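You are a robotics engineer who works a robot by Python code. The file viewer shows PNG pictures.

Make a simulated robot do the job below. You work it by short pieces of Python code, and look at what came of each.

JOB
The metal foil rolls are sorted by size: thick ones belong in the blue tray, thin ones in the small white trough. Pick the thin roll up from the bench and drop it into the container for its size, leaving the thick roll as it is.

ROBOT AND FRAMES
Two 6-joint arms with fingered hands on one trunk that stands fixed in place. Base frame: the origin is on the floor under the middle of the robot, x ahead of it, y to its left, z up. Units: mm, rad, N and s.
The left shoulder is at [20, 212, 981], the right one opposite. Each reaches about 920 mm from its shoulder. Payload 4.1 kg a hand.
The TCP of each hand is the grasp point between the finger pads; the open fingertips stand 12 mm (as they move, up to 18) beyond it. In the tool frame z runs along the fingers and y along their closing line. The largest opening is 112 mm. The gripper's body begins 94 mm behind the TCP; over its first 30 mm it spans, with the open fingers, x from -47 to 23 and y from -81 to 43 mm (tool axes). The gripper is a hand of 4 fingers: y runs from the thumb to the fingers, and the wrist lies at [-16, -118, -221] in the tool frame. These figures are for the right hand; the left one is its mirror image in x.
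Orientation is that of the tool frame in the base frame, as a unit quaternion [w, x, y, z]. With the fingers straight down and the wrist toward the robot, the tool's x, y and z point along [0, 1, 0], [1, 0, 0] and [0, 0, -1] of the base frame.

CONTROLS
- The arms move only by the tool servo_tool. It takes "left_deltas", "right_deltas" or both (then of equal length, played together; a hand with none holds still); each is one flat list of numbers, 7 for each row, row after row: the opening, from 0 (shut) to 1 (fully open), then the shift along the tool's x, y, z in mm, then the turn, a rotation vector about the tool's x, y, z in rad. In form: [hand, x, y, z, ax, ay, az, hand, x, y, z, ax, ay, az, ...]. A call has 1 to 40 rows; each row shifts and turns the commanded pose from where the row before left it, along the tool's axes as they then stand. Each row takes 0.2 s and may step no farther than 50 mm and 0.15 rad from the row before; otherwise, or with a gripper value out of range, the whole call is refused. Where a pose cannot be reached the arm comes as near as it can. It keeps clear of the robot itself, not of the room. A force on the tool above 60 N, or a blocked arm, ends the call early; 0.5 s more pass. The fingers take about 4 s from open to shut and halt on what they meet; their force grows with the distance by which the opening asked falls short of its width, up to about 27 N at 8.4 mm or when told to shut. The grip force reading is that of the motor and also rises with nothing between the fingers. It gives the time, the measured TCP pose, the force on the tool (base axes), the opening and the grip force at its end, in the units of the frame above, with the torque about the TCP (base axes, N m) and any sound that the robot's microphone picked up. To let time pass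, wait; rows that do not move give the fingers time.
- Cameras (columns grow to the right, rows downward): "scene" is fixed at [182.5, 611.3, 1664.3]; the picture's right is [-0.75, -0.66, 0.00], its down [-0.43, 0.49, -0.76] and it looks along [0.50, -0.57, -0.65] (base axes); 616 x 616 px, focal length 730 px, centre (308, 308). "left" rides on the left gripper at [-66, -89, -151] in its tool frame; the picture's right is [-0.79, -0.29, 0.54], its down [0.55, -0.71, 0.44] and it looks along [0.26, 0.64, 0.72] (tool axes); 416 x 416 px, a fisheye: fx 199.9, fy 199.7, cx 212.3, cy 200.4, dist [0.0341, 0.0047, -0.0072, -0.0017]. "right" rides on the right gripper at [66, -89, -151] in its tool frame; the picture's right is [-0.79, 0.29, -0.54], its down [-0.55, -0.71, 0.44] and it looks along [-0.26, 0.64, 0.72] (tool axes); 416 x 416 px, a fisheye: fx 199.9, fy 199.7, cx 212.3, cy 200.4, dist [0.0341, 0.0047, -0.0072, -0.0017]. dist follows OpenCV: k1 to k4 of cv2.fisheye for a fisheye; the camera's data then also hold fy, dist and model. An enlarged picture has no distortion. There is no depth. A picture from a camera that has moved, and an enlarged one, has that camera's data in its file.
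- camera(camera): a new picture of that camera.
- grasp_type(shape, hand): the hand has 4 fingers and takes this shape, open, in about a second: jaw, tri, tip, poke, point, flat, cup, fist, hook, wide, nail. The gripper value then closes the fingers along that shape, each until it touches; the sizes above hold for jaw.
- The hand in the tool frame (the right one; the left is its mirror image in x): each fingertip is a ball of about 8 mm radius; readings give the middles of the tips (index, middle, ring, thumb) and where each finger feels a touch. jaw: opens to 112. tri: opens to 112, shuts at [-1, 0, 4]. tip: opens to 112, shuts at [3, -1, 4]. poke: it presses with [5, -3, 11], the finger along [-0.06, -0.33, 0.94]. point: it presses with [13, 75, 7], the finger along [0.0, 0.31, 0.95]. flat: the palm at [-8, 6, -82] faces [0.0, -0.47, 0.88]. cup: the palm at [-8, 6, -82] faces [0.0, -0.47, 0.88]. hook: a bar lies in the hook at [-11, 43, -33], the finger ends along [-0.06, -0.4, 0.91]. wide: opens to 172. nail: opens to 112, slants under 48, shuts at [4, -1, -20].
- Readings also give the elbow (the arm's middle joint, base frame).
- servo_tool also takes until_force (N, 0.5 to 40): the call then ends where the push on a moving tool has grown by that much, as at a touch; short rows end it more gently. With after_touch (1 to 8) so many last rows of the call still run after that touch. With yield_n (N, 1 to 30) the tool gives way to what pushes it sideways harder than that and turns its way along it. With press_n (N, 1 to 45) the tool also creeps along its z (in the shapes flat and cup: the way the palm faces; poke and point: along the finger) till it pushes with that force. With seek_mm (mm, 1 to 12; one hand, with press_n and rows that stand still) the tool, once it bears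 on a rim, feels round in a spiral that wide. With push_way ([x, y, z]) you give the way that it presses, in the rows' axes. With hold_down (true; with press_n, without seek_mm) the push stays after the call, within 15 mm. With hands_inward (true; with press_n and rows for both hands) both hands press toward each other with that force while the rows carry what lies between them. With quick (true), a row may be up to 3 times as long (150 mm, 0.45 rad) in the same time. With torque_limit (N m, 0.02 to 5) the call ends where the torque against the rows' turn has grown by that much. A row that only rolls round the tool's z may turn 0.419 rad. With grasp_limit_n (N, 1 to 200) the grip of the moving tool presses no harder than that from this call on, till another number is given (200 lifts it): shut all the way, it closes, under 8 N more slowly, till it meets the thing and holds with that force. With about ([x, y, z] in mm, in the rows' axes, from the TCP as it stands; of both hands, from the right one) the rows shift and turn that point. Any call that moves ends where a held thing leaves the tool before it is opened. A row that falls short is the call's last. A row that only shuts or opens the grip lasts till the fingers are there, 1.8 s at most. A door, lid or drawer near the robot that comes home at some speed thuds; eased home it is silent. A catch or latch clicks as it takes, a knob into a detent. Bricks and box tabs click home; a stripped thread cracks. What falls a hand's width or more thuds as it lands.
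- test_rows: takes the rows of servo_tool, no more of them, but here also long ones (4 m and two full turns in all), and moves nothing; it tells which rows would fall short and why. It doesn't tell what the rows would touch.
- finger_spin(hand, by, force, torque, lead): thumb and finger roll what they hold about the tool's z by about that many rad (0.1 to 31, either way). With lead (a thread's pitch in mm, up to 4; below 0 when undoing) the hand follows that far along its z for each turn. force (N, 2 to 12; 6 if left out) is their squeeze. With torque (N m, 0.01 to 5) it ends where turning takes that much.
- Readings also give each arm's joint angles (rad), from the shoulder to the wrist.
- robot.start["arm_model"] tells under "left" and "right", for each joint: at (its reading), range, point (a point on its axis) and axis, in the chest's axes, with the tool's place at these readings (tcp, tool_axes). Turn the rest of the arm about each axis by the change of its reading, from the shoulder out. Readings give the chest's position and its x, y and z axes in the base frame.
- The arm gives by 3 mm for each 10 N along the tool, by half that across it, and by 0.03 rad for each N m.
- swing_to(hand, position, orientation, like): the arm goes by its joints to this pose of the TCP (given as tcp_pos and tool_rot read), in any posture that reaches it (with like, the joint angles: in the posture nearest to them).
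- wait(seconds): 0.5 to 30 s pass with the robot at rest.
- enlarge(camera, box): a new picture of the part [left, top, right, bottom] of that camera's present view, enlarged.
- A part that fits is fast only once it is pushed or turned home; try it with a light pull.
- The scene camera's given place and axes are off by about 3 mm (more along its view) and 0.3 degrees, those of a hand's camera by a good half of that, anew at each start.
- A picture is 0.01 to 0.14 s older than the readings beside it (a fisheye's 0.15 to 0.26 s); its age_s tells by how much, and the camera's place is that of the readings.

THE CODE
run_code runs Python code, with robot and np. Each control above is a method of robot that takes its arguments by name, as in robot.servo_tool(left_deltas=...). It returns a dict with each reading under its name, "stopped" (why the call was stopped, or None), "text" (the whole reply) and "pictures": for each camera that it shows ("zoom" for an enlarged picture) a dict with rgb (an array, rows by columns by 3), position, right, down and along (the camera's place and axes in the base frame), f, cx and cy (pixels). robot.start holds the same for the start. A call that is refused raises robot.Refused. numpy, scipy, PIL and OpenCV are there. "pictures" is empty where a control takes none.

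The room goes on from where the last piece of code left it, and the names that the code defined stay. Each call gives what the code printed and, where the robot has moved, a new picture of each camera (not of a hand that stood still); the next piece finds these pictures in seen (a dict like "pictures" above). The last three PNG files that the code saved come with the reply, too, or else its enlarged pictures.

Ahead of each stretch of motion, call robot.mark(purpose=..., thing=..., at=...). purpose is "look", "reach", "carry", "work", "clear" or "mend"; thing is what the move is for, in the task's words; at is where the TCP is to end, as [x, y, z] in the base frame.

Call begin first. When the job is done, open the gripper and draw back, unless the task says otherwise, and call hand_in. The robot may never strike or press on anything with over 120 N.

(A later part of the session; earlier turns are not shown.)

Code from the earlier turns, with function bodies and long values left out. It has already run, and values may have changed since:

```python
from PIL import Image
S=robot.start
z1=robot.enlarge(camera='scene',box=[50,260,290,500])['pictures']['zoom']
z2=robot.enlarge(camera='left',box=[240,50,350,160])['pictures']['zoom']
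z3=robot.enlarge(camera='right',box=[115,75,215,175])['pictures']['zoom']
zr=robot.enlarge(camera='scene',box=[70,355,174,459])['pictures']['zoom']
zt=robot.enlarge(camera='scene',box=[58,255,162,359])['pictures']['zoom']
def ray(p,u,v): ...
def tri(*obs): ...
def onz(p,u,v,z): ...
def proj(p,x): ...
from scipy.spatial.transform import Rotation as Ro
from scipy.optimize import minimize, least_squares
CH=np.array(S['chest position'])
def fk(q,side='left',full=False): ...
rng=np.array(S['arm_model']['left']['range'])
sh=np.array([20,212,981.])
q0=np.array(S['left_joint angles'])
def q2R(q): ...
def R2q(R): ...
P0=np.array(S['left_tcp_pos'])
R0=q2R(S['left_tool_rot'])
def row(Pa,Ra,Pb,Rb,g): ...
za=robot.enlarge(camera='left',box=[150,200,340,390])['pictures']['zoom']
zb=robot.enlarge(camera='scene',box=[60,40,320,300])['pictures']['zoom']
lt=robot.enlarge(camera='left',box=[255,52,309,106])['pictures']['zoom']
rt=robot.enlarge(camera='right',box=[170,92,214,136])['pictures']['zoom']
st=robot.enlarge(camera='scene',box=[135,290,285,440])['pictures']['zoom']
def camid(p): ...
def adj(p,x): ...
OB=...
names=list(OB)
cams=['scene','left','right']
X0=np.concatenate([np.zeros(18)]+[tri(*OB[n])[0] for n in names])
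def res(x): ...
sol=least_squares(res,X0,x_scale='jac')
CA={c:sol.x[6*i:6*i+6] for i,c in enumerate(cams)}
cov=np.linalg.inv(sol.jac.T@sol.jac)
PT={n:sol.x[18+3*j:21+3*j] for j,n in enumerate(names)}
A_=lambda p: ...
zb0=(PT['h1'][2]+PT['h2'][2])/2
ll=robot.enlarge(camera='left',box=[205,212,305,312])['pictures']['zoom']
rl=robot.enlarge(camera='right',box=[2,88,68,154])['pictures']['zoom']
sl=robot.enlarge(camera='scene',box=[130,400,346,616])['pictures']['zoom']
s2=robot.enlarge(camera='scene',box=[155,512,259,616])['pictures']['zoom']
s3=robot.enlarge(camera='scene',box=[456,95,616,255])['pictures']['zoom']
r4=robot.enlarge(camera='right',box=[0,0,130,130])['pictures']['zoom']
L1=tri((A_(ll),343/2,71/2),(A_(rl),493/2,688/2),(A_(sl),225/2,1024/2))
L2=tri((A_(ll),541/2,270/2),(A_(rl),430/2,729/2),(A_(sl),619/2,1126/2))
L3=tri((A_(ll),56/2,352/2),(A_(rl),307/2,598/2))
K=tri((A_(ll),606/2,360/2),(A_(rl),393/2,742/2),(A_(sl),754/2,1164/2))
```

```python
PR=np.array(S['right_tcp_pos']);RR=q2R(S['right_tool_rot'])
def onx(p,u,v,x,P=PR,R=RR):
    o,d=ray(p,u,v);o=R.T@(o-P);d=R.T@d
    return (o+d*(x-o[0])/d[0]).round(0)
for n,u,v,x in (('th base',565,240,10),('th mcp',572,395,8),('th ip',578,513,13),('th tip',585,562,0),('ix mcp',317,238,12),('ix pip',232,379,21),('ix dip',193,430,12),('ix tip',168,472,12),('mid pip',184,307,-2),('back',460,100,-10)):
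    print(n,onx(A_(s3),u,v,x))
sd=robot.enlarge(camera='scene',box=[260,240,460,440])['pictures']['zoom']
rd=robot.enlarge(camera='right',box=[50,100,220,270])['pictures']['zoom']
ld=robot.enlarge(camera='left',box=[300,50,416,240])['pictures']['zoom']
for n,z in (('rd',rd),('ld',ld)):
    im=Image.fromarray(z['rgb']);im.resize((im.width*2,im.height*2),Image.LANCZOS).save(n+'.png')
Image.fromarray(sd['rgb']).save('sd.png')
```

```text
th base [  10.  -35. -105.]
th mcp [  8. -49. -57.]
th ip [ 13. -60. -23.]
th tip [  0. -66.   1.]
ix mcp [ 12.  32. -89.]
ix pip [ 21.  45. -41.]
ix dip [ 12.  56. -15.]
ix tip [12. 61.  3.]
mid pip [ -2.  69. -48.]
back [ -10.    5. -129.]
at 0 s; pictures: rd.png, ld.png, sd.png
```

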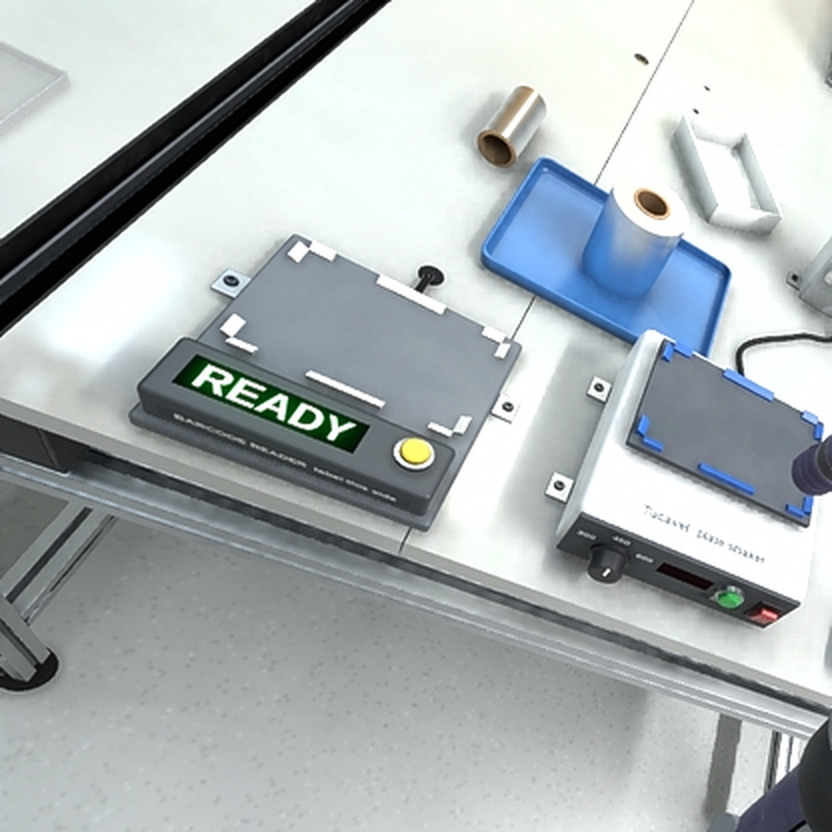

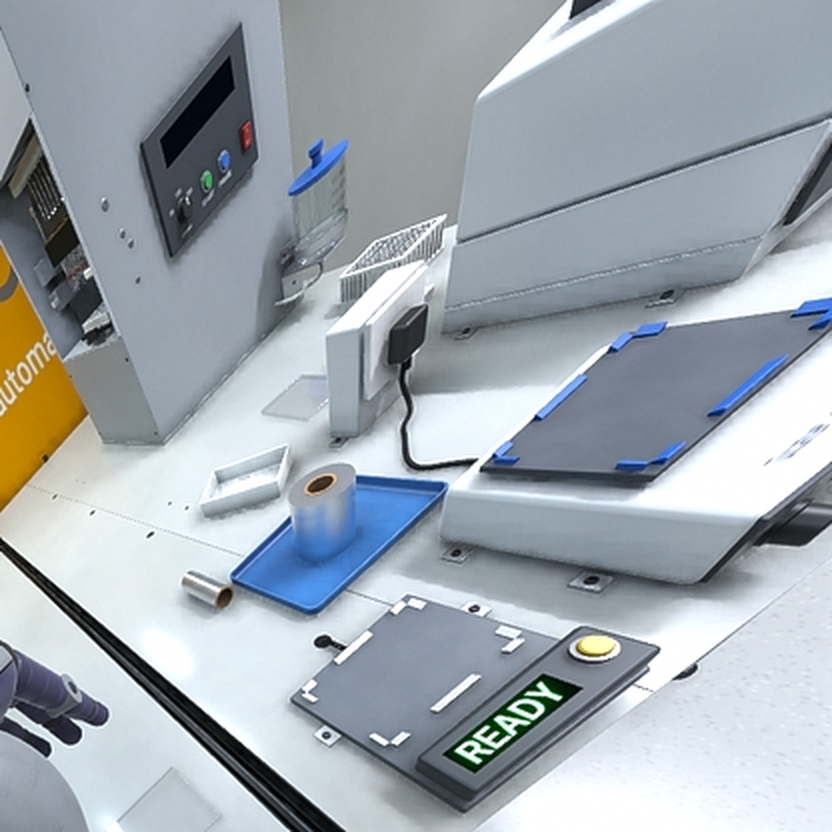

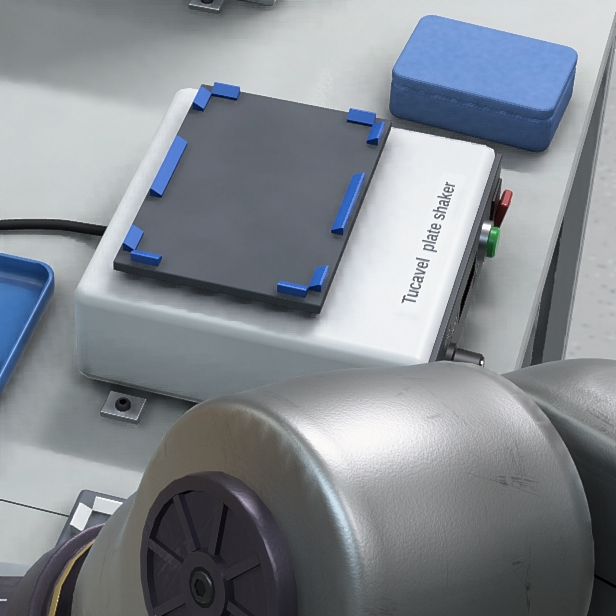

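```python
print('button',tri((A_(rd),414/2,451/2),(A_(ld),594/2,643/2)))
print('reader FL',tri((A_(rd),296/2,233/2),(A_(ld),292/2,698/2)),'FR',tri((A_(rd),522/2,343/2),(A_(ld),409/2,595/2)),'NL',tri((A_(rd),138/2,387/2),(A_(ld),468/2,797/2)))
print('shaker plate',tri((A_(rd),665/2,338/2),(A_(ld),480/2,470/2),(A_(sd),113,262)),tri((A_(rd),626/2,443/2),(A_(ld),655/2,476/2),(A_(sd),320,305)))
print('tabs',tri((A_(rd),231/2,281/2),(A_(ld),325/2,734/2)),tri((A_(rd),507/2,407/2),(A_(ld),474/2,609/2)),tri((A_(rd),598/2,387/2),(A_(ld),457/2,552/2),(A_(sd),123,404)))
ZB=848.
TH=np.array([831.2,104.5]);THR=33.5;THZ=935.5
# hand as spheres, left tool frame, for tip half-gap h
def hand(h=50,shape='tip'):
    sp=[]
    def cap(a,b,r,n=4,r2=None):
        for t in np.linspace(0,1,n): sp.append(list(np.array(a)*(1-t)+np.array(b)*t)+[r if r2 is None else r*(1-t)+r2*t])
    k=h/64
    cap([-10,-35,-105],[-8,-38-11*k,-57],17,r2=14);cap([-8,-38-11*k,-57],[-3,-25-35*k,-23],11);cap([-3,-25-35*k,-23],[0,-h,2],9.5,r2=8)
    cap([-12,32,-89],[-12,50,-42],10);cap([-12,50,-42],[-7-5*k,h,4],9,5,r2=8)
    if shape in('jaw','tri'):
        cap([10,35,-87],[10,65,-48],10);cap([10,65,-48],[11,h,4],9,5,r2=8)
    else:
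        cap([10,35,-87],[10,35,-42],10);cap([10,35,-42],[10,0,-45],9)
    if shape=='jaw':
        cap([33,32,-89],[33,65,-50],10);cap([33,65,-50],[29+5*k,h,0],9,5,r2=8)
    else:
        cap([33,32,-89],[33,35,-44],10);cap([33,35,-44],[33,0,-47],9)
    for x in(-9,11,31): cap([x,22,-96],[x,-35,-122],17,4,r2=20)
    cap([16,-62,-146],[16,-80,-172],40,2)
    sp.append([-66,-89,-151,18])
    return np.array(sp)
def d_thick(p):
    dr=np.linalg.norm(p[:,:2]-TH,axis=1)-THR;dz=p[:,2]-THZ
    return np.hypot(np.maximum(dr,0),np.maximum(dz,0))+np.minimum(np.maximum(dr,dz),0)
def d_box(p,c,ang,hx,hy,top):
    u=np.array([np.cos(ang),np.sin(ang)]);v=np.array([-u[1],u[0]]);d=p[:,:2]-c
    e=np.stack([abs(d@u)-hx,abs(d@v)-hy,p[:,2]-top],1)
    return np.linalg.norm(np.maximum(e,0),axis=1)+np.minimum(e.max(1),0)
def d_env(p):
    return np.min([p[:,2]-ZB,d_box(p,np.array([832.4,102.5]),np.radians(23.5),75,100,863),d_box(p,np.array([580,130]),np.radians(23.5),80,80,880),d_box(p,np.array([690,-65]),np.radians(23.5),90,80,925)],0)
def armsph(pts,P,T):
    W=P+T@[16,-118,-221];sp=[list(W)+[50]]
    for t in np.linspace(0,1,5): sp.append(list(pts[4]*(1-t)+W*t)+[42])
    return np.array(sp)
TC=np.mean([PT[k] for k in 'ABCD'],0);TA=np.radians(54.2);tu=np.array([np.cos(TA),np.sin(TA),0]);tv=np.array([tu[1],-tu[0],0])
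print(TC,np.linalg.norm(PT['C']-PT['D']),np.linalg.norm(PT['C']-PT['B']))
def pen(p): # how far inside the near walls
    return np.array([(p-TC)@tv+39.5,(p-TC)@tu+61])
def opt(tipf,extra,H,depth,n=12,clr=5,seeds=None):
    out=[]
    for k in range(n):
        x=np.array([0,1.3,0,.6,np.random.uniform(-2.8,2.8),np.random.uniform(-.6,.6),np.random.uniform(-3,3),0]) if seeds is None else np.r_[seeds[k],0]
        def con(x):
            P,T,pts=fk(x[:7],full=True)
            sp=np.vstack([np.c_[H[:,:3]@T.T+P,H[:,3]],armsph(pts,P,T)]);ex=extra[:,:3]@T.T+P
            tp=tipf(P,T)
            return np.r_[d_thick(sp[:,:3])-sp[:,3]-clr,d_env(sp[:,:3])-sp[:,3]-clr,d_thick(ex)-extra[:,3]-clr,d_env(ex)-extra[:,3]-3,pen(tp)-x[7]*100,TC[2]-depth-tp[2]]/100
        r=minimize(lambda x:-x[7],x,constraints={'type':'ineq','fun':con},bounds=list(rng)+[(-2,2)],method='SLSQP',options={'maxiter':80})
        if con(r.x).min()>-.005: out.append((r.x[7]*100,r.x[:7]))
    return sorted(out,key=lambda a:-a[0])
import time
t0=time.time()
for th in(-35,0,35):
    a=np.array([np.sin(np.radians(th)),0,np.cos(np.radians(th))]);e=np.array([-3,0,4])+a*75
    def tipf(P,T):
        ax=T@a;dn=np.array([0,0,-1.])+ax*ax[2];return P+T@e+16*dn/np.linalg.norm(dn)
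    ex=np.array([list(np.array([-3,0,4])+a*s)+[16] for s in(8,25,45,60)])
    o=opt(tipf,ex,hand(24),4,n=5)
    print('roll',th,[round(x[0],1) for x in o],time.time()-t0)
```

```text
button (array([550. ,  54.6, 896.6]), [0.9, 0.9])
reader FL (array([627. , 232.8, 860.4]), [1.3, 1.3]) FR (array([688. ,  88.8, 862.2]), [1.7, 1.7]) NL (array([478.6, 167.4, 880.7]), [1.9, 1.9])
shaker plate (array([736.8,  12.4, 925. ]), [1.5, 1.8, 0.4]) (array([640.3, -28.1, 926.5]), [0.8, 0.3, 0.6])
tabs (array([574.9, 222.6, 852.7]), [0.3, 0.3]) (array([644. ,  58.1, 853.5]), [0.2, 0.2]) (array([715.5,  30. , 855.1]), [0.1, 0.6, 0.5])
[1052.73232185  129.56428349  878.57192702] 125.16995511520504 81.65351448755399
roll -35 [np.float64(2.1), np.float64(-5.4), np.float64(-8.8), np.float64(-8.9), np.float64(-68.7)] 1.1108131408691406
roll 0 [np.float64(-4.2), np.float64(-7.1), np.float64(-57.4)] 1.9659805297851562
roll 35 [np.float64(-5.2), np.float64(-10.4), np.float64(-16.4), np.float64(-18.0), np.float64(-22.0)] 2.6220123767852783
at 0 s; pictures: none, as the robot has not moved
```

```python
def show(o,tipf):
    v,q=o[0];P,T=fk(q)
    print('   pen',round(v,1),'q',q.round(2),'P',P.round(),'tip',tipf(P,T).round(),'axes',T.T.round(2).tolist())
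for th in(-55,-45,-35,-25,-15,25):
    a=np.array([np.sin(np.radians(th)),0,np.cos(np.radians(th))]);e=np.array([-3,0,4])+a*75
    def tipf(P,T):
        ax=T@a;dn=np.array([0,0,-1.])+ax*ax[2];return P+T@e+16*dn/np.linalg.norm(dn)
    ex=np.array([list(np.array([-3,0,4])+a*s)+[16] for s in(8,25,45,60)])
    o=opt(tipf,ex,hand(24),4,n=14)
    print('roll',th,[round(float(x[0]),1) for x in o[:6]]);show(o,tipf)
for th in(-60,-45,-30,30,45,60):
    a=np.array([np.sin(np.radians(th)),0,np.cos(np.radians(th))]);e=np.array([-5,44,4])+a*120
    tipf=lambda P,T:P+T@e
    ex=np.array([list(np.array([-5,y,4])+a*s)+[5] for s in(-8,20,50,80,116) for y in(-40,0,40)])
    o=opt(tipf,ex,hand(52),8,n=14)
    print('lid',th,[round(float(x[0]),1) for x in o[:6]]);show(o,tipf);P,T=fk(o[0][1]);print('   other corner',(P+T@(e-[0,88,0])).round())
```

```text
roll -55 [-5.9, -5.9, -15.0, -15.0, -15.0, -15.0]
   pen -5.9 q [ 0.01  1.56  0.    0.32 -2.22  0.25  2.56] P [926. 165. 883.] tip [977. 102. 875.] axes [[-0.24, 0.77, -0.59], [0.65, 0.58, 0.49], [0.72, -0.26, -0.64]]
roll -45 [-6.4, -10.7, -10.7, -11.8, -12.0, -21.1]
   pen -6.4 q [ 0.08  1.53  0.    0.33 -2.86  0.15 -3.  ] P [924. 164. 884.] tip [976. 102. 875.] axes [[-0.16, 0.71, -0.68], [0.65, 0.6, 0.47], [0.74, -0.37, -0.56]]
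roll -35 [4.0, 4.0, 4.0, -5.4, -5.4, -5.4]
   pen 4.0 q [ 0.01  1.57  0.    0.33 -2.05  0.19  2.86] P [928. 155. 881.] tip [991. 104. 875.] axes [[-0.29, 0.41, -0.87], [0.61, 0.78, 0.16], [0.74, -0.48, -0.47]]
roll -25 [6.0, 6.0, 6.0, 6.0, -3.8, -3.8]
   pen 6.0 q [ 0.    1.56  0.    0.34 -1.97  0.17  2.94] P [929. 152. 888.] tip [993. 105. 875.] axes [[-0.3, 0.27, -0.92], [0.59, 0.81, 0.04], [0.75, -0.53, -0.4]]
roll -15 [7.2, 7.2, 7.2, 7.2, 6.6, -3.6]
   pen 7.2 q [-0.02  1.56  0.    0.35 -1.85  0.18  3.  ] P [930. 149. 893.] tip [995. 105. 875.] axes [[-0.32, 0.09, -0.94], [0.55, 0.83, -0.11], [0.77, -0.55, -0.31]]
roll 25 [-0.1, -0.1, -4.6, -4.6, -10.9, -10.9]
   pen -0.1 q [-0.03  1.57  0.    0.34 -2.09  0.23 -2.63] P [934. 143. 918.] tip [985. 103. 875.] axes [[-0.22, -0.32, -0.92], [0.44, 0.81, -0.38], [0.87, -0.49, -0.04]]
lid -60 [20.3, 20.3, 20.3, 20.3, 20.3, 20.3]
   pen 20.3 q [-0.13  1.53  0.    0.31 -0.83 -0.27 -1.18] P [933. 124. 976.] tip [1013.  108.  871.] axes [[-0.05, -0.06, 1.0], [0.31, -0.95, -0.04], [0.95, 0.31, 0.07]]
   other corner [986. 191. 874.]
lid -45 [30.4, 30.4, 30.4, 30.4, 30.4, 30.4]
   pen 30.4 q [-0.12  1.52  0.    0.31 -0.87 -0.22 -0.95] P [933. 133. 963.] tip [1027.  110.  871.] axes [[0.05, 0.12, 0.99], [0.33, -0.94, 0.09], [0.94, 0.33, -0.08]]
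   other corner [998. 193. 862.]
lid -30 [36.4, 36.4, 36.4, 36.4, 36.1, 32.3]
   pen 36.4 q [-0.1   1.5   0.    0.36 -1.28 -0.17 -0.59] P [930. 122. 952.] tip [1036.  111.  871.] axes [[0.15, 0.04, 0.99], [0.31, -0.95, -0.01], [0.94, 0.31, -0.15]]
   other corner [1008.  195.  871.]
lid 30 [40.8, 40.8, 40.8, 34.0, 34.0, 33.2]
   pen 40.8 q [-0.    1.59  0.    0.3  -2.37  0.26 -2.25] P [933. 148. 930.] tip [1042.  112.  871.] axes [[-0.12, -0.4, -0.91], [0.44, 0.8, -0.41], [0.89, -0.45, 0.08]]
   other corner [1003.   42.  907.]
lid 45 [30.6, 30.6, 25.3, 24.0, 24.0, 24.0]
   pen 30.6 q [-0.    1.59  0.    0.3  -2.47  0.29 -1.99] P [932. 156. 942.] tip [1028.  110.  871.] axes [[-0.05, -0.54, -0.84], [0.44, 0.74, -0.51], [0.9, -0.39, 0.2]]
   other corner [989.  45. 915.]
lid 60 [17.6, 17.6, 17.6, 12.6, 12.3, 12.3]
   pen 17.6 q [ 0.    1.59  0.    0.3  -2.53  0.33 -1.77] P [930. 163. 951.] tip [1010.  107.  871.] axes [[0.02, -0.66, -0.75], [0.44, 0.68, -0.59], [0.9, -0.32, 0.31]]
   other corner [971.  48. 922.]
at 0 s; pictures: none, as the robot has not moved
```

```python
print('post',[onz(A_(z1),u,v,ZB) for u,v in((319,42),(383,53))],[onz(A_(zb),u,v,ZB) for u,v in((272,560),(328,570),(372,510))])
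_d_env0=d_env
def d_env(p): return np.minimum(_d_env0(p),d_box(p,np.array([1037,-45]),np.radians(23.5),24,45,975))
def hand_point():
    H=hand(20);sp=[h for h in H[:12]]
    for t in np.linspace(0,1,8): sp.append(np.r_[np.array([-12,32,-89])*(1-t)+np.array([-13,72.5,-.6])*t,10-2*t])
    return np.vstack([sp,H[21:]])
def gopt(cost,H,extra=None,eq=None,n=10,clr=6,seeds=None,ineq=None):
    out=[]
    for k in range(n):
        x=np.array([0,1.3,0,.6,np.random.uniform(-2.8,2.8),np.random.uniform(-.6,.6),np.random.uniform(-3,3)]) if seeds is None else seeds[k]
        def con(x):
            P,T,pts=fk(x,full=True);HH=H if extra is None else np.vstack([H,extra])
            sp=np.vstack([np.c_[HH[:,:3]@T.T+P,HH[:,3]],armsph(pts,P,T)])
            return np.r_[d_thick(sp[:,:3])-sp[:,3]-clr,d_env(sp[:,:3])-sp[:,3]-clr,[] if ineq is None else ineq(P,T,x)]/100
        cs=[{'type':'ineq','fun':con}]
        if eq: cs.append({'type':'eq','fun':lambda x:np.array(eq(*fk(x)))/100})
        r=minimize(lambda x:cost(*fk(x),x)/100,x,constraints=cs,bounds=list(rng),method='SLSQP',options={'maxiter':100})
        if con(r.x).min()>-.005 and (not eq or abs(np.array(eq(*fk(r.x)))).max()<.5): out.append((r.fun*100,r.x))
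    return sorted(out,key=lambda a:a[0])
for nm,H,e in(('point',hand_point(),np.array([-13,72.5,-.6])),('tip50',hand(33),np.array([-9.5,33,4]))):
  for y in(110,125,140,160):
    o=gopt(lambda P,T,x:-(P+T@e)[0],H,eq=lambda P,T:(P+T@e)[1:]-[y,870],n=8)
    P,T=fk(o[0][1]);print(nm,y,[round(-float(a[0])) for a in o],o[0][1].round(2),T.T.round(2).tolist())
for th in(40,-40):
  a=np.array([np.sin(np.radians(th)),0,np.cos(np.radians(th))]);c=np.array([-4,0,4])+a*26
  ex=np.array([list(c+a*s)+[17] for s in(-30,-10,10,30)])
  for cx,cy in((950,140),(950,155),(950,170),(955,170),(940,160)):
    o=gopt(lambda P,T,x:(P+T@c)[2]+30*abs(np.arctan2((T@a)[1],(T@a)[0])-.6)**2+30*(T@a)[2]**2,hand(30),ex,eq=lambda P,T:(P+T@c)[:2]-[cx,cy],n=6)
    if o: P,T=fk(o[0][1]);print('drop',th,(P+T@c).round(),'axis',(T@a).round(2),o[0][1].round(2),T.T.round(2).tolist())
```

```text
post [array([1048.7,   -3.9,  848. ]), array([1005.5,  -24.8,  848. ])] [array([1048.1,   -4.5,  848. ]), array([1006.7,  -24.1,  848. ]), array([1036.5,  -98. ,  848. ])]
point 110 [734, 734] [-0.09  0.85  0.    1.17  2.52 -0.54  2.43] [[0.71, 0.44, 0.55], [0.64, -0.73, -0.24], [0.3, 0.52, -0.8]]
Traceback (most recent call last):
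  File "code12", line 25, in <module>
    P,T=fk(o[0][1]);print(nm,y,[round(-float(a[0])) for a in o],o[0][1].round(2),T.T.round(2).tolist())
           ~^^^
IndexError: list index out of range
at 0 s; pictures: none, as the robot has not moved
```

```python
def d_env(p): return np.minimum(_d_env0(p),d_box(p,np.array([1042,-51]),np.radians(23.5),24,42,975))
def sds(n): return [np.array([-.03,1.45,0,.4,np.random.uniform(-2.8,2.8),np.random.uniform(-.4,.4),np.random.uniform(-3,3)]) for _ in range(n)]
def hand_point():
    H=hand(20);sp=[h for h in H[:6]]+[np.array([0,-25,-45,11]),np.array([10,-10,-35,10])]
    for t in np.linspace(0,1,8): sp.append(np.r_[np.array([-12,32,-89])*(1-t)+np.array([-13,72.5,-.6])*t,10-2*t])
    return np.vstack([sp,H[21:]])
for nm,H,e in(('point',hand_point(),np.array([-13,72.5,-.6])),('tip50',hand(33),np.array([-9.5,33,4])),('tip0',hand(8),np.array([-5,8,4])),('tip112',hand(64),np.array([-12,63,4]))):
  for y in(110,125,140,160):
    o=gopt(lambda P,T,x:-(P+T@e)[0],H,eq=lambda P,T:(P+T@e)[1:]-[y,876],seeds=sds(12),n=12,clr=4)
    if o: P,T=fk(o[0][1]);print(nm,y,[round(-float(a[0])) for a in o],o[0][1].round(2),T.T.round(2).tolist())
for th in(40,-40):
  a=np.array([np.sin(np.radians(th)),0,np.cos(np.radians(th))]);c=np.array([-4,0,4])+a*26
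  ex=np.array([list(c+a*s)+[17] for s in(-30,-10,10,30)])
  for cx,cy in((950,140),(950,155),(950,170),(955,170),(940,160)):
    o=gopt(lambda P,T,x:(P+T@c)[2]+30*abs(np.arctan2((T@a)[1],(T@a)[0])-.6)**2+30*(T@a)[2]**2,hand(30),ex,eq=lambda P,T:(P+T@c)[:2]-[cx,cy],n=8,seeds=sds(8),ineq=lambda P,T,x:[(P+T@c)[2]-900])
    if o: P,T=fk(o[0][1]);print('drop',th,(P+T@c).round(),'axis',(T@a).round(2),o[0][1].round(2),T.T.round(2).tolist())
```

```text
point 110 [903, 896, 786, 786] [ 0.11  1.44  0.    0.23 -2.75 -0.68  2.7 ] [[0.15, 0.9, -0.4], [0.97, -0.06, 0.23], [0.18, -0.43, -0.89]]
point 125 [924, 924, 919, 912, 791, 791] [-0.11  1.42  0.    0.28 -0.18  0.51  0.04] [[0.11, 0.97, -0.2], [0.95, -0.04, 0.32], [0.3, -0.22, -0.93]]
point 140 [944, 937, 937, 803] [ 0.05  1.42  0.    0.54 -1.4  -0.23 -0.07] [[0.37, 0.42, 0.83], [0.46, -0.86, 0.24], [0.81, 0.29, -0.51]]
point 160 [963, 963, 962, 946, 935] [ 0.01  1.57  0.    0.26 -1.75  0.03  0.12] [[0.25, 0.28, 0.93], [0.6, -0.8, 0.07], [0.76, 0.54, -0.37]]
tip50 110 [786, 488] [-0.19  1.1   0.    0.73 -0.02  0.71 -1.78] [[0.75, -0.16, 0.64], [0.05, -0.95, -0.29], [0.66, 0.25, -0.71]]
tip50 125 [791, 791, 791, 791] [ 0.11  1.03  0.    1.12 -2.18 -0.54  0.48] [[0.73, 0.14, 0.67], [0.12, -0.99, 0.07], [0.67, 0.03, -0.74]]
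tip50 140 [803, 803] [-0.02  1.06  0.    0.76  0.59  0.7  -3.  ] [[0.24, -0.51, 0.82], [-0.25, -0.85, -0.46], [0.94, -0.1, -0.33]]
tip50 160 [870, 863, 823] [ 0.21  1.43  0.    0.44 -1.97 -0.86 -0.33] [[0.11, -0.23, 0.97], [-0.18, -0.96, -0.21], [0.98, -0.15, -0.15]]
tip0 110 [785, 784, 745, 491, 491, 491, 445] [-0.38  1.41  0.    0.42 -0.84  1.29  2.98] [[-0.55, -0.66, -0.5], [-0.38, 0.74, -0.56], [0.74, -0.12, -0.66]]
tip0 125 [789, 789, 714, 484, 483, 479] [-0.09  1.03  0.    1.02 -0.05  0.35  0.81] [[-0.45, 0.56, -0.69], [0.87, 0.44, -0.21], [0.18, -0.7, -0.69]]
tip0 140 [474] [-0.17  0.37  0.    2.2   0.9   0.12  2.64] [[0.14, -0.81, 0.57], [-0.43, -0.57, -0.7], [0.89, -0.15, -0.43]]
tip0 160 [935, 918, 904, 904, 899, 869, 869, 779, 469] [ 0.01  1.58  0.    0.32 -2.15  0.21  2.77] [[-0.27, 0.57, -0.77], [0.63, 0.71, 0.31], [0.73, -0.4, -0.56]]
tip112 110 [786, 786, 785, 489, 488, 488] [ 0.23  1.26  0.    0.66 -2.21 -1.17 -1.44] [[-0.79, -0.48, 0.38], [-0.2, -0.39, -0.9], [0.58, -0.79, 0.21]]
tip112 125 [907, 483] [ 0.11  1.4   0.    0.33 -2.74 -0.63 -2.99] [[-0.26, 0.63, -0.73], [0.94, 0.33, -0.05], [0.21, -0.7, -0.68]]
tip112 140 [928, 928, 925, 904, 900, 804, 802, 476] [ 0.11  1.45  0.    0.45 -1.75 -0.44 -0.15] [[0.28, 0.05, 0.96], [0.2, -0.98, -0.01], [0.94, 0.2, -0.29]]
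tip112 160 [959, 941, 939, 916, 911, 905, 898] [ 0.01  1.54  0.    0.33 -1.42 -0.06 -0.05] [[0.28, 0.42, 0.86], [0.56, -0.8, 0.21], [0.78, 0.43, -0.46]]
drop 40 [950. 140. 947.] axis [0.85 0.52 0.12] [-0.07  1.48  0.    0.37 -1.21 -0.24  0.  ] [[0.28, 0.62, 0.73], [0.4, -0.77, 0.5], [0.87, 0.16, -0.46]]
drop 40 [950. 155. 931.] axis [ 0.83  0.56 -0.06] [-0.04  1.51  0.    0.34 -0.98 -0.32  0.06] [[0.26, 0.82, 0.51], [0.43, -0.58, 0.69], [0.86, 0.04, -0.51]]
drop 40 [950. 170. 904.] axis [ 0.78  0.6  -0.15] [-0.05  1.55  0.    0.3  -0.67 -0.31 -0.09] [[0.2, 0.9, 0.38], [0.48, -0.43, 0.77], [0.85, 0.03, -0.52]]
drop 40 [955. 170. 937.] axis [0.81 0.53 0.26] [-0.05  1.52  0.    0.34 -0.97 -0.29 -0.37] [[0.18, 0.55, 0.82], [0.38, -0.81, 0.46], [0.91, 0.23, -0.35]]
drop 40 [940. 160. 900.] axis [ 0.85  0.52 -0.04] [ 0.02  1.49  0.    0.35 -1.67 -0.29  0.54] [[0.38, 0.67, 0.64], [0.47, -0.74, 0.49], [0.8, 0.12, -0.59]]
drop -40 [950. 140. 900.] axis [ 0.84 -0.46  0.28] [-0.06  1.49  0.    0.45 -1.5   0.27  2.69] [[-0.42, 0.08, -0.91], [0.52, 0.84, -0.16], [0.75, -0.54, -0.39]]
drop -40 [950. 155. 900.] axis [ 0.9  -0.33  0.27] [-0.09  1.51  0.    0.43 -1.62  0.45  2.85] [[-0.43, 0.03, -0.9], [0.38, 0.92, -0.14], [0.82, -0.4, -0.4]]
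drop -40 [950. 170. 900.] axis [ 0.92 -0.28  0.28] [-0.08  1.53  0.    0.42 -1.72  0.51  2.94] [[-0.41, 0.04, -0.91], [0.32, 0.94, -0.1], [0.86, -0.33, -0.4]]
drop -40 [955. 170. 900.] axis [ 0.88 -0.36  0.3 ] [-0.04  1.54  0.    0.4  -1.83  0.41  2.98] [[-0.37, 0.1, -0.92], [0.39, 0.92, -0.06], [0.84, -0.38, -0.38]]
drop -40 [940. 160. 900.] axis [ 0.94 -0.29  0.2 ] [-0.12  1.46  0.    0.45 -1.36  0.52  2.65] [[-0.51, -0.02, -0.86], [0.33, 0.92, -0.22], [0.79, -0.4, -0.46]]
at 0 s; pictures: none, as the robot has not moved
```

```python
def ortho(R): return Ro.from_matrix(R).as_matrix()
def ik(P,R,q):
    idx=[0,1,3,4,5,6]
    def f(x):
        qq=np.zeros(7);qq[idx]=x;p,T=fk(qq)
        return np.r_[p-P,200*Ro.from_matrix(T@R.T).as_rotvec()]
    lo,hi=rng[idx,0].copy(),rng[idx,1].copy();lo[2]=.3
    r=least_squares(f,np.clip(np.array(q)[idx],lo+1e-6,hi-1e-6),bounds=(lo,hi));qq=np.zeros(7);qq[idx]=r.x
    return qq,float(np.linalg.norm(r.fun))
def allik(P,R,n=12):
    out=[]
    for s in sds(n):
        s[3]=1;s[1]=1;s[5]*=3
        q,e=ik(P,R,s)
        if e<1 and not any(abs(q-o).max()<.05 for o in out): out.append(q)
    return [o.round(2).tolist() for o in out]
def pinchpose(mid,yaw,th,ix,tb):
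    # object axis points along yaw; flipped hand (index side low), fingers on the right of it
    ix=np.array(ix,float);tb=np.array(tb,float);yt=(ix-tb)/np.linalg.norm(ix-tb)
    a=np.array([np.sin(th),0,np.cos(th)]);a-=yt*(a@yt);a/=np.linalg.norm(a)
    Ft=np.stack([a,yt,np.cross(a,yt)],1)
    aw=np.array([np.cos(yaw),np.sin(yaw),0]);yw=np.array([aw[1],-aw[0],0]);Fw=np.stack([aw,yw,np.cross(aw,yw)],1)
    R=Fw@Ft.T;return np.array(mid)-R@(ix+tb)/2,R
for z in(855,857):
    print(z,[onz(A_(ll),u/2,v/2,z) for u,v in((343,71),(541,270),(56,352),(265,530))],[onz(A_(s2),u/2,v/2+300,z) for u,v in((170,194),(990,405))])
P,R=pinchpose([561,378,856.5],np.radians(116),np.radians(40),[-11,52,4],[0,-52,2]);print('lid',P,R.T.round(2),allik(P,R),'cam',P+R@[-66,-89,-151])
for th in(30,35,40):
    P,R=pinchpose([835,248.5,865],np.radians(23),np.radians(th),[-8,24,4],[0,-24,2]);print('roll',P,R.T.round(2).tolist(),allik(P,R),'cam',P+R@[-66,-89,-151])
```

```text
855 [array([603.9, 388.3, 855. ]), array([526.2, 349.9, 855. ]), array([547.4, 504.7, 855. ]), array([480.4, 444.4, 855. ])] [array([605.2, 388.2, 855. ]), array([527.3, 349.9, 855. ])]
857 [array([602.8, 387.7, 857. ]), array([525.6, 349.5, 857. ]), array([546.6, 503.5, 857. ]), array([480. , 443.6, 857. ])] [array([604.2, 388.7, 857. ]), array([526.5, 350.6, 857. ])]
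lid [559.90024669 378.80455072 862.61500129] [[-0.37  0.53  0.76]
 [ 0.87  0.48  0.09]
 [-0.32  0.7  -0.64]] [[-0.07, 0.83, 0.0, 1.89, -1.7, 1.36, 1.58], [-0.09, 0.87, 0.0, 1.41, 1.55, -1.34, -2.01]] cam [555.37424621 195.46989889 900.64026602]
roll [834.11052629 248.97005881 869.89774246] [[0.39, 0.34, 0.85], [0.43, -0.89, 0.16], [0.82, 0.3, -0.49]] [[0.04, 1.04, 0.0, 1.28, -0.58, -0.41, -1.02]] cam [647.17117337 259.86802276 873.49116859]
roll [834.50109292 249.13584451 869.934247  ] [[0.46, 0.37, 0.81], [0.44, -0.88, 0.16], [0.77, 0.28, -0.57]] [[0.08, 1.07, 0.0, 0.83, 1.06, 0.27, -2.58], [0.05, 1.03, 0.0, 1.25, -0.73, -0.32, -0.81]] cam [648.42101262 260.39854804 887.97185281]
roll [834.8937586  249.3025212  869.93403207] [[0.52, 0.4, 0.76], [0.45, -0.88, 0.15], [0.73, 0.26, -0.64]] [[0.05, 1.09, 0.0, 0.79, 0.72, 0.3, -2.18], [0.07, 1.04, 0.0, 1.21, -1.01, -0.26, -0.5]] cam [650.81949032 261.41664143 902.30549864]
at 0 s; pictures: none, as the robot has not moved
```

```python
def lidframe(th,ix=(-11,52,4),tb=(0,-52,2)):
    ix=np.array(ix,float);tb=np.array(tb,float);yt=(ix-tb)/np.linalg.norm(ix-tb)
    a=np.array([np.sin(th),0,np.cos(th)]);a-=yt*(a@yt);a/=np.linalg.norm(a)
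    return (ix+tb)/2,a,yt,np.cross(a,yt)   # 4th: from the lid's top toward its skirt
def wallgap(pa,pb,c,u,v):
    # height over the rim where segment pa-pb leaves the trough's inside (pa inside)
    d=pb-pa;ts=[]
    for ax,h in((u,60.5),(v,39)):
        s=d@ax
        if abs(s)>1e-6: ts.append((np.sign(s)*h-(pa-c)@ax)/s)
    t=min(ts);return (pa+d*t)[2]-c[2],pa+d*t
def rake_opt(th,seeds,q7max=2.9,dip=12,q4min=.45,ext=120,clr=7,bnd=None):
    m,a,yt,n=lidframe(th);e=m+a*ext+yt*43.5;e2=e-yt*87;e3=e-a*130
    ex=np.array([list(m+yt*y+a*s+n*4)+[5] for s in(-8,20,50,80,114) for y in(-39,0,39)])
    def ineq(P,T,x):
        tp=P+T@e
        return [TC[2]-dip-tp[2],wallgap(tp,P+T@e2,TC,tu,tv)[0]-4,(x[3]-q4min)*100,(q7max-x[6])*100,(abs(x[5])-.2)*100,pen(tp)[1]-12,pen(tp)[0]-5]
    o=gopt(lambda P,T,x:-wallgap(P+T@e,P+T@e3,TC,tu,tv)[0],hand(52),ex,ineq=ineq,seeds=seeds,n=len(seeds),clr=clr)
    for v,q in o:
        P,T=fk(q);print(round(-v,1),q.round(2),'P',P.round(),'tip',(P+T@e).round(),'other',(P+T@e2).round(),'cross',wallgap(P+T@e,P+T@e3,TC,tu,tv)[1].round(),'a',(T@a).round(2),'pen',pen(P+T@e).round())
    return o
for th in(30,35,40):
    print(th);rake_opt(np.radians(th),[np.array([0,1.5,0,.45,-1.4,.3,2.85]),np.array([0,1.55,0,.45,-2.4,.28,-2.1]),np.array([0,1.5,0,.45,.74,-.28,1.04])])
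```

```text
30
7.2 [-0.06  1.49  0.    0.45 -1.91  0.27 -2.64] P [934. 145. 935.] tip [1036.  110.  867.] other [999.  40. 903.] cross [1008.  135.  886.] a [ 0.66 -0.59 -0.46] pen [38. 35.]
1.0 [-0.07  1.43  0.    0.45 -1.18  0.2   2.9 ] P [929. 162. 941.] tip [1022.  114.  867.] other [980.  50. 908.] cross [1007.  132.  880.] a [ 0.56 -0.67 -0.49] pen [23. 30.]
35
7.1 [-0.05  1.49  0.    0.45 -2.    0.27 -2.52] P [934. 147. 939.] tip [1032.  110.  867.] other [995.  41. 905.] cross [1008.  134.  886.] a [ 0.63 -0.61 -0.49] pen [34. 33.]
-1.5 [-0.08  1.42  0.    0.45 -1.11  0.2   2.9 ] P [929. 166. 946.] tip [1015.  115.  867.] other [974.  52. 912.] cross [1004.  129.  877.] a [ 0.51 -0.7  -0.51] pen [18. 27.]
-6.8 [ 0.06  1.49  0.    0.45 -1.1  -0.2   2.84] P [925. 192. 925.] tip [1013.  120.  867.] other [955.  70. 907.] cross [1006.  132.  872.] a [ 0.46 -0.81 -0.36] pen [13. 30.]
40
6.3 [-0.04  1.49  0.    0.45 -2.08  0.27 -2.39] P [935. 149. 943.] tip [1028.  110.  867.] other [991.  42. 907.] cross [1007.  133.  885.] a [ 0.59 -0.62 -0.51] pen [31. 31.]
-5.1 [-0.08  1.41  0.    0.45 -1.01  0.2   2.9 ] P [929. 172. 948.] tip [1007.  114.  867.] other [969.  56. 918.] cross [1001.  125.  873.] a [ 0.46 -0.74 -0.49] pen [12. 22.]
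-7.7 [ 0.03  1.48  0.    0.45 -0.79 -0.2   2.56] P [925. 193. 928.] tip [1011.  123.  867.] other [953.  72. 906.] cross [1006.  132.  871.] a [ 0.45 -0.8  -0.4 ] pen [10. 32.]
at 0 s; pictures: none, as the robot has not moved
```

```python
AM=S['arm_model']['left'];IDX=[0,1,3,4,5,6]
def fkax(q):
    R=np.eye(3);t=np.zeros(3);pts=[];axs=[]
    for i in range(7):
        a=np.array(AM['axis'][i]);p=np.array(AM['point'][i]);pts.append(R@p+t+CH);axs.append(R@a)
        if i==2: continue
        Ri=Ro.from_rotvec(a/np.linalg.norm(a)*(q[i]-AM['at'][i])).as_matrix();t=t+R@(p-Ri@p);R=R@Ri
    return R@np.array(AM['tcp'])+t+CH,np.array(pts),np.array(axs)
def jac(q):
    P,pts,axs=fkax(q);return np.array([np.r_[np.cross(axs[i],P-pts[i])/300,axs[i]] for i in IDX]).T
def sig(q): J=jac(q);return np.linalg.svd(J)[1][-1]*np.sign(np.linalg.det(J))
def armsph(pts,P,T):
    W=pts[5];a5=pts[4]-pts[3]
    sp=[list(W)+[52]]
    for t in np.linspace(0,1,5): sp.append(list(pts[4]*(1-t)+W*t)+[42])
    return np.array(sp)
def armsph2(q):
    P,pts,axs=fkax(q);W=pts[5];E=W-62.5*axs[5]
    sp=[list(W)+[50],list(pts[3])+[60]]
    for t in np.linspace(0,1,5): sp.append(list(pts[4]*(1-t)+E*t)+[42])
    return np.array(sp)
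def rake_opt(th,seeds,smin=.03,dip=12,ext=120,clr=7,fr=None):
    m,a,yt,n=lidframe(th) if fr is None else fr;e=m+a*ext+yt*43.5;e2=e-yt*87;e3=e-a*130
    ex=np.array([list(m+yt*y+a*s+n*4)+[5] for s in(-8,20,50,80,114) for y in(-39,0,39)])
    def ineq(P,T,x):
        tp=P+T@e;s=armsph2(x)
        return [TC[2]-dip-tp[2],wallgap(tp,P+T@e2,TC,tu,tv)[0]-4,(abs(sig(x))-smin)*1000,(2.9-abs(x[6]))*100,(2.75-abs(x[4]))*100,pen(tp)[1]-12,pen(tp)[0]-5,*(d_env(s[:,:3])-s[:,3]-10)]
    o=gopt(lambda P,T,x:-wallgap(P+T@e,P+T@e3,TC,tu,tv)[0],hand(52),ex,ineq=ineq,seeds=seeds,n=len(seeds),clr=clr)
    for v,q in o:
        P,T=fk(q);print(round(-v,1),q.round(2),'sig',sig(q).round(3),'P',P.round(),'tip',(P+T@e).round(),'other',(P+T@e2).round(),'cross',wallgap(P+T@e,P+T@e3,TC,tu,tv)[1].round(),'a',(T@a).round(2))
    return o
print(sig(q0),sig([-0.07, 0.83, 0.0, 1.89, -1.7, 1.36, 1.58]),sig([-0.09, 0.87, 0.0, 1.41, 1.55, -1.34, -2.01]),sig([0.07, 1.04, 0.0, 1.21, -1.01, -0.26, -0.5]),sig([0.05, 1.09, 0.0, 0.79, 0.72, 0.3, -2.18]),sig([-0.04,1.51,0.,0.34,-0.98,-0.32,0.06]))
for smin in(.015,.03,.045):
    print(smin);o=rake_opt(np.radians(40),[np.array([-.04,1.49,0,.45,-2.08,.27,-2.39]),np.array([0,1.5,0,.2,.9,-.1,.9]),np.array([0,1.5,0,.2,1.5,.3,.3]),np.array([0,1.5,0,.2,-.5,.3,2.3])],smin)
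```

```text
-0.23328311746565208 -0.3801524739787325 0.3704077959368888 0.1013409814082133 -0.1269047951576339 -0.0009928875029479346
0.015
5.7 [-0.06  1.48  0.    0.45 -1.9   0.28 -2.57] sig -0.015 P [935. 150. 946.] tip [1026.  111.  867.] other [990.  43. 908.] cross [1006.  132.  884.] a [ 0.58 -0.62 -0.53]
0.9 [-0.06  1.57  0.    0.22 -1.11  0.15  2.9 ] sig 0.03 P [933. 167. 943.] tip [1020.  114.  867.] other [975.  53. 909.] cross [1007.  133.  879.] a [ 0.51 -0.7  -0.5 ]
-1.2 [-0.02  1.51  0.    0.1   2.21 -0.24 -0.4 ] sig 0.015 P [923. 157. 937.] tip [1020.  116.  867.] other [982.  49. 907.] cross [1006.  131.  877.] a [ 0.62 -0.63 -0.46]
-1.2 [-0.02  1.51  0.    0.1   2.21 -0.24 -0.4 ] sig 0.015 P [923. 157. 937.] tip [1020.  116.  867.] other [982.  49. 907.] cross [1006.  131.  877.] a [ 0.62 -0.63 -0.46]
0.03
5.1 [-0.06  1.46  0.    0.5  -1.99  0.29 -2.47] sig -0.03 P [934. 150. 946.] tip [1025.  111.  867.] other [990.  43. 908.] cross [1006.  131.  884.] a [ 0.58 -0.62 -0.52]
0.9 [-0.06  1.57  0.    0.22 -1.11  0.15  2.9 ] sig 0.03 P [933. 167. 943.] tip [1020.  114.  867.] other [975.  53. 909.] cross [1007.  133.  879.] a [ 0.51 -0.7  -0.5 ]
-2.0 [-0.03  1.48  0.    0.16  2.09 -0.26 -0.25] sig 0.03 P [921. 156. 937.] tip [1018.  115.  867.] other [982.  48. 909.] cross [1004.  129.  877.] a [ 0.63 -0.63 -0.45]
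0.045
4.2 [-0.05  1.44  0.    0.54 -2.07  0.31 -2.38] sig -0.045 P [932. 150. 945.] tip [1024.  112.  867.] other [989.  43. 908.] cross [1006.  131.  883.] a [ 0.59 -0.62 -0.52]
0.4 [-0.08  1.59  0.    0.16 -1.09  0.22  2.9 ] sig 0.045 P [931. 164. 943.] tip [1019.  114.  867.] other [977.  51. 910.] cross [1006.  131.  879.] a [ 0.53 -0.69 -0.5 ]
-6.4 [-0.02  1.48  0.    0.39 -0.29 -0.12  2.04] sig 0.045 P [924. 187. 930.] tip [1016.  126.  867.] other [960.  69. 901.] cross [1009.  136.  872.] a [ 0.5  -0.75 -0.43]
at 0 s; pictures: none, as the robot has not moved
```

```python
from scipy.spatial.transform import Slerp
from scipy.interpolate import CubicSpline, PchipInterpolator
cur={'P':P0.copy(),'R':R0.copy(),'q':q0.copy(),'g':1.0}
def upd(r,quiet=False):
    cur['P']=np.array(r['left_tcp_pos'],float);cur['R']=q2R(r['left_tool_rot']);cur['q']=np.array(r['left_joint angles'],float);cur['r']=r
    if not quiet: print('\n'.join(l for l in r['text'].split('\n') if not l.startswith(('right_','chest'))))
    return r
def rows_of(poses,gs,start=None):
    Pa,Ra=(cur['P'],cur['R']) if start is None else start;out=[]
    gs=np.broadcast_to(gs,(len(poses),))
    for (Pb,Rb),g in zip(poses,gs):
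        out+=[float(x) for x in row(Pa,Ra,Pb,Rb,g)];Pa,Ra=np.asarray(Pb),Rb
    return out
def ease(n): 
    t=np.arange(1,n+1)/n;return .35*t+.65*(3*t*t-2*t**3)
def line(P,R,n,start=None,s=None):
    Pa,Ra=(cur['P'],cur['R']) if start is None else start
    sl_=Slerp([0,1],Ro.from_matrix([Ra,R]));s=ease(n) if s is None else s
    return [(Pa+(np.asarray(P)-Pa)*t,sl_(min(t,1)).as_matrix()) for t in s]
def stats(rows):
    a=np.array(rows).reshape(-1,7);return len(a),np.linalg.norm(a[:,1:4],axis=1).max().round(1),np.linalg.norm(a[:,4:],axis=1).max().round(3)
LYAW=np.radians(116.0);lu=np.array([np.cos(LYAW),np.sin(LYAW),0])
LEND=np.array([564.7,369.1,856.5])
Pg,Rg=pinchpose(LEND+lu*9,LYAW,np.radians(40),[-11,52,4],[0,-52,2])
Ppre=Pg+[0,0,40]
robot.mark(purpose='reach',thing='clear lid, to draw the white trough within reach',at=[float(x) for x in Pg])
r=upd(robot.grasp_type(shape='tip',hand='left'))
rows=rows_of(line(Ppre,Rg,8),0.87);print(stats(rows))
t=robot.test_rows(left_deltas=rows)['text'];print(t)
if 'fall short' not in t: upd(robot.servo_tool(left_deltas=rows));print(Ppre,R2q(Rg))
```

```text
time_s: 0.9
left_tcp_pos: [477.6, 360.7, 1082.3]
left_tool_rot: [-0.001, 0.633, 0.774, -0.001]
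left_force: [-0.1, -0.4, 0.6]
left_wrist_torque: [0.01, 0.01, 0.01]
left_opening: 108.4
left_grasp_force: 0.1
left_shape: tip
left_fingertips: [[-11.9, 63.0, 3.9], [12.1, -14.3, -34.0], [28.0, -17.8, -37.4], [-0.1, -63.7, 1.7]]
left_joint angles: [-0.072, 0.023, 0.0, 1.885, -0.724, 0.702, 0.593]
left_elbow: [66.0, 336.0, 1328.0]
(8, np.float64(32.3), np.float64(0.153))
every row is in reach
left fingertips at the last pose, as now bent (base frame): [[617.0, 405.0, 897.0], [554.0, 355.0, 931.0], [546.0, 359.0, 946.0], [504.0, 349.0, 895.0]]
Traceback (most recent call last):
  File "code17", line 31, in <module>
    if 'fall short' not in t: upd(robot.servo_tool(left_deltas=rows));print(Ppre,R2q(Rg))
                                  ~~~~~~~~~~~~~~~~^^^^^^^^^^^^^^^^^^
Refused: row 4 steps farther than a row can; nothing moved
at 1 s; pictures: scene, left
```

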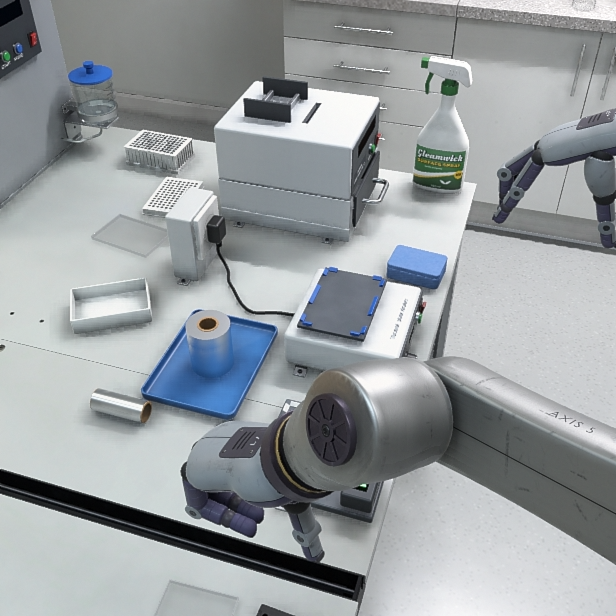

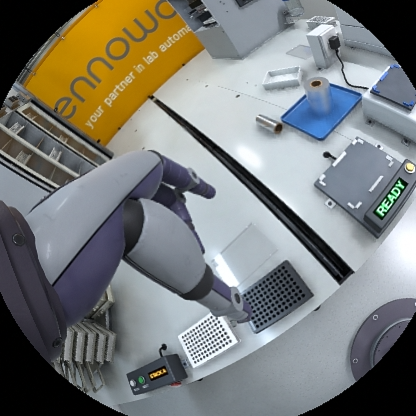

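```python
rows=rows_of(line(Ppre,Rg,9),0.87);print(stats(rows))
upd(robot.servo_tool(left_deltas=rows));print(Ppre,np.round(R2q(Rg),3))
```

```text
(9, np.float64(29.1), np.float64(0.138))
time_s: 3.2
left_tcp_pos: [561.5, 378.8, 901.7]
left_tool_rot: [-0.341, 0.441, 0.791, 0.252]
left_force: [-0.1, 0.9, -1.5]
left_wrist_torque: [0.01, -0.03, 0.03]
left_opening: 96.9
left_grasp_force: 0.1
left_shape: tip
left_fingertips: [[-11.8, 55.9, 5.4], [10.6, -16.6, -35.0], [26.4, -20.9, -44.8], [-0.4, -57.7, 2.9]]
left_joint angles: [-0.099, 0.757, 0.0, 1.871, -1.658, 1.367, 1.497]
left_elbow: [299.8, 272.0, 1222.0]
left joints allow a turn about the tool's z of: [2.094, -1.047]
[559.65490637 377.99369714 902.61500129] [-0.342  0.442  0.79   0.251]
at 3 s; pictures: scene, left
```

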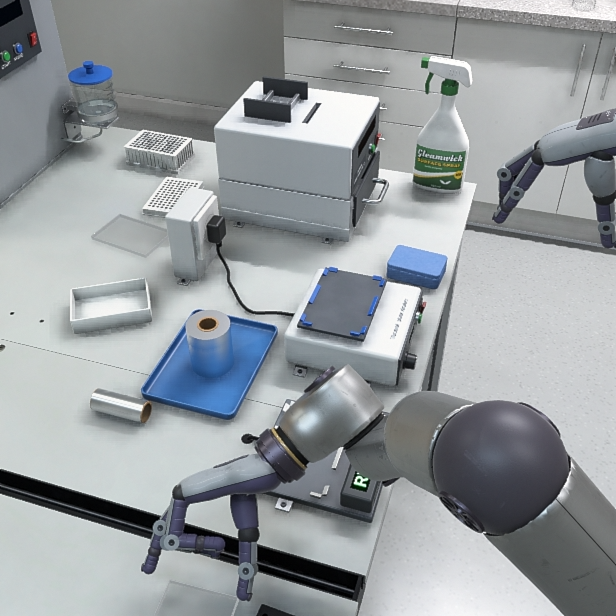

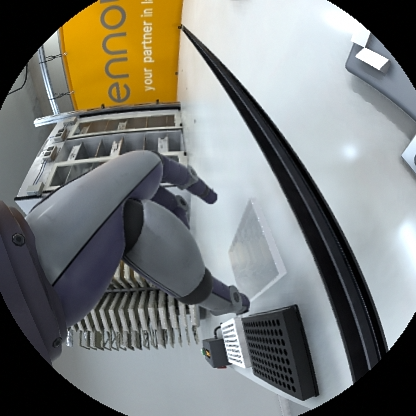

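```python
l2=robot.enlarge(camera='left',box=[190,185,325,320])['pictures']['zoom']
s4=robot.enlarge(camera='scene',box=[120,416,320,616])['pictures']['zoom']
Image.fromarray(l2['rgb']).resize((1248,1248),Image.LANCZOS).save('l2.png')
from PIL import ImageDraw
def tipsW(r=None):
    r=cur['r'] if r is None else r
    return np.array(r['left_fingertips'])@q2R(r['left_tool_rot']).T+np.array(r['left_tcp_pos'])
def overlay(z,pts,name,k=2,segs=(),rad=None):
    im=Image.fromarray(z['rgb']);im=im.resize((im.width*k,im.height*k),Image.LANCZOS);d=ImageDraw.Draw(im)
    for i,p in enumerate(pts):
        u,v=proj(z,p[:3])*k;r_=3 if len(p)<4 else p[3]*z['f']*k/((p[:3]-z['position'])@z['along'])
        d.ellipse([u-r_,v-r_,u+r_,v+r_],outline='red')
    for a,b in segs: d.line([*(proj(z,a)*k),*(proj(z,b)*k)],fill='red')
    im.save(name)
H=hand(57);overlay(A_(s4),list(np.c_[H[:,:3]@cur['R'].T+cur['P'],H[:,3]])+list(tipsW()),'s4.png')
print(tipsW())
```

```text
[[612.86174777 403.42810359 894.72594958]
 [554.15612537 351.85810268 930.56384718]
 [547.54627025 351.2302019  948.4547822 ]
 [510.55714483 352.69115953 893.88885691]]
at 3 s; pictures: l2.png, s4.png
```

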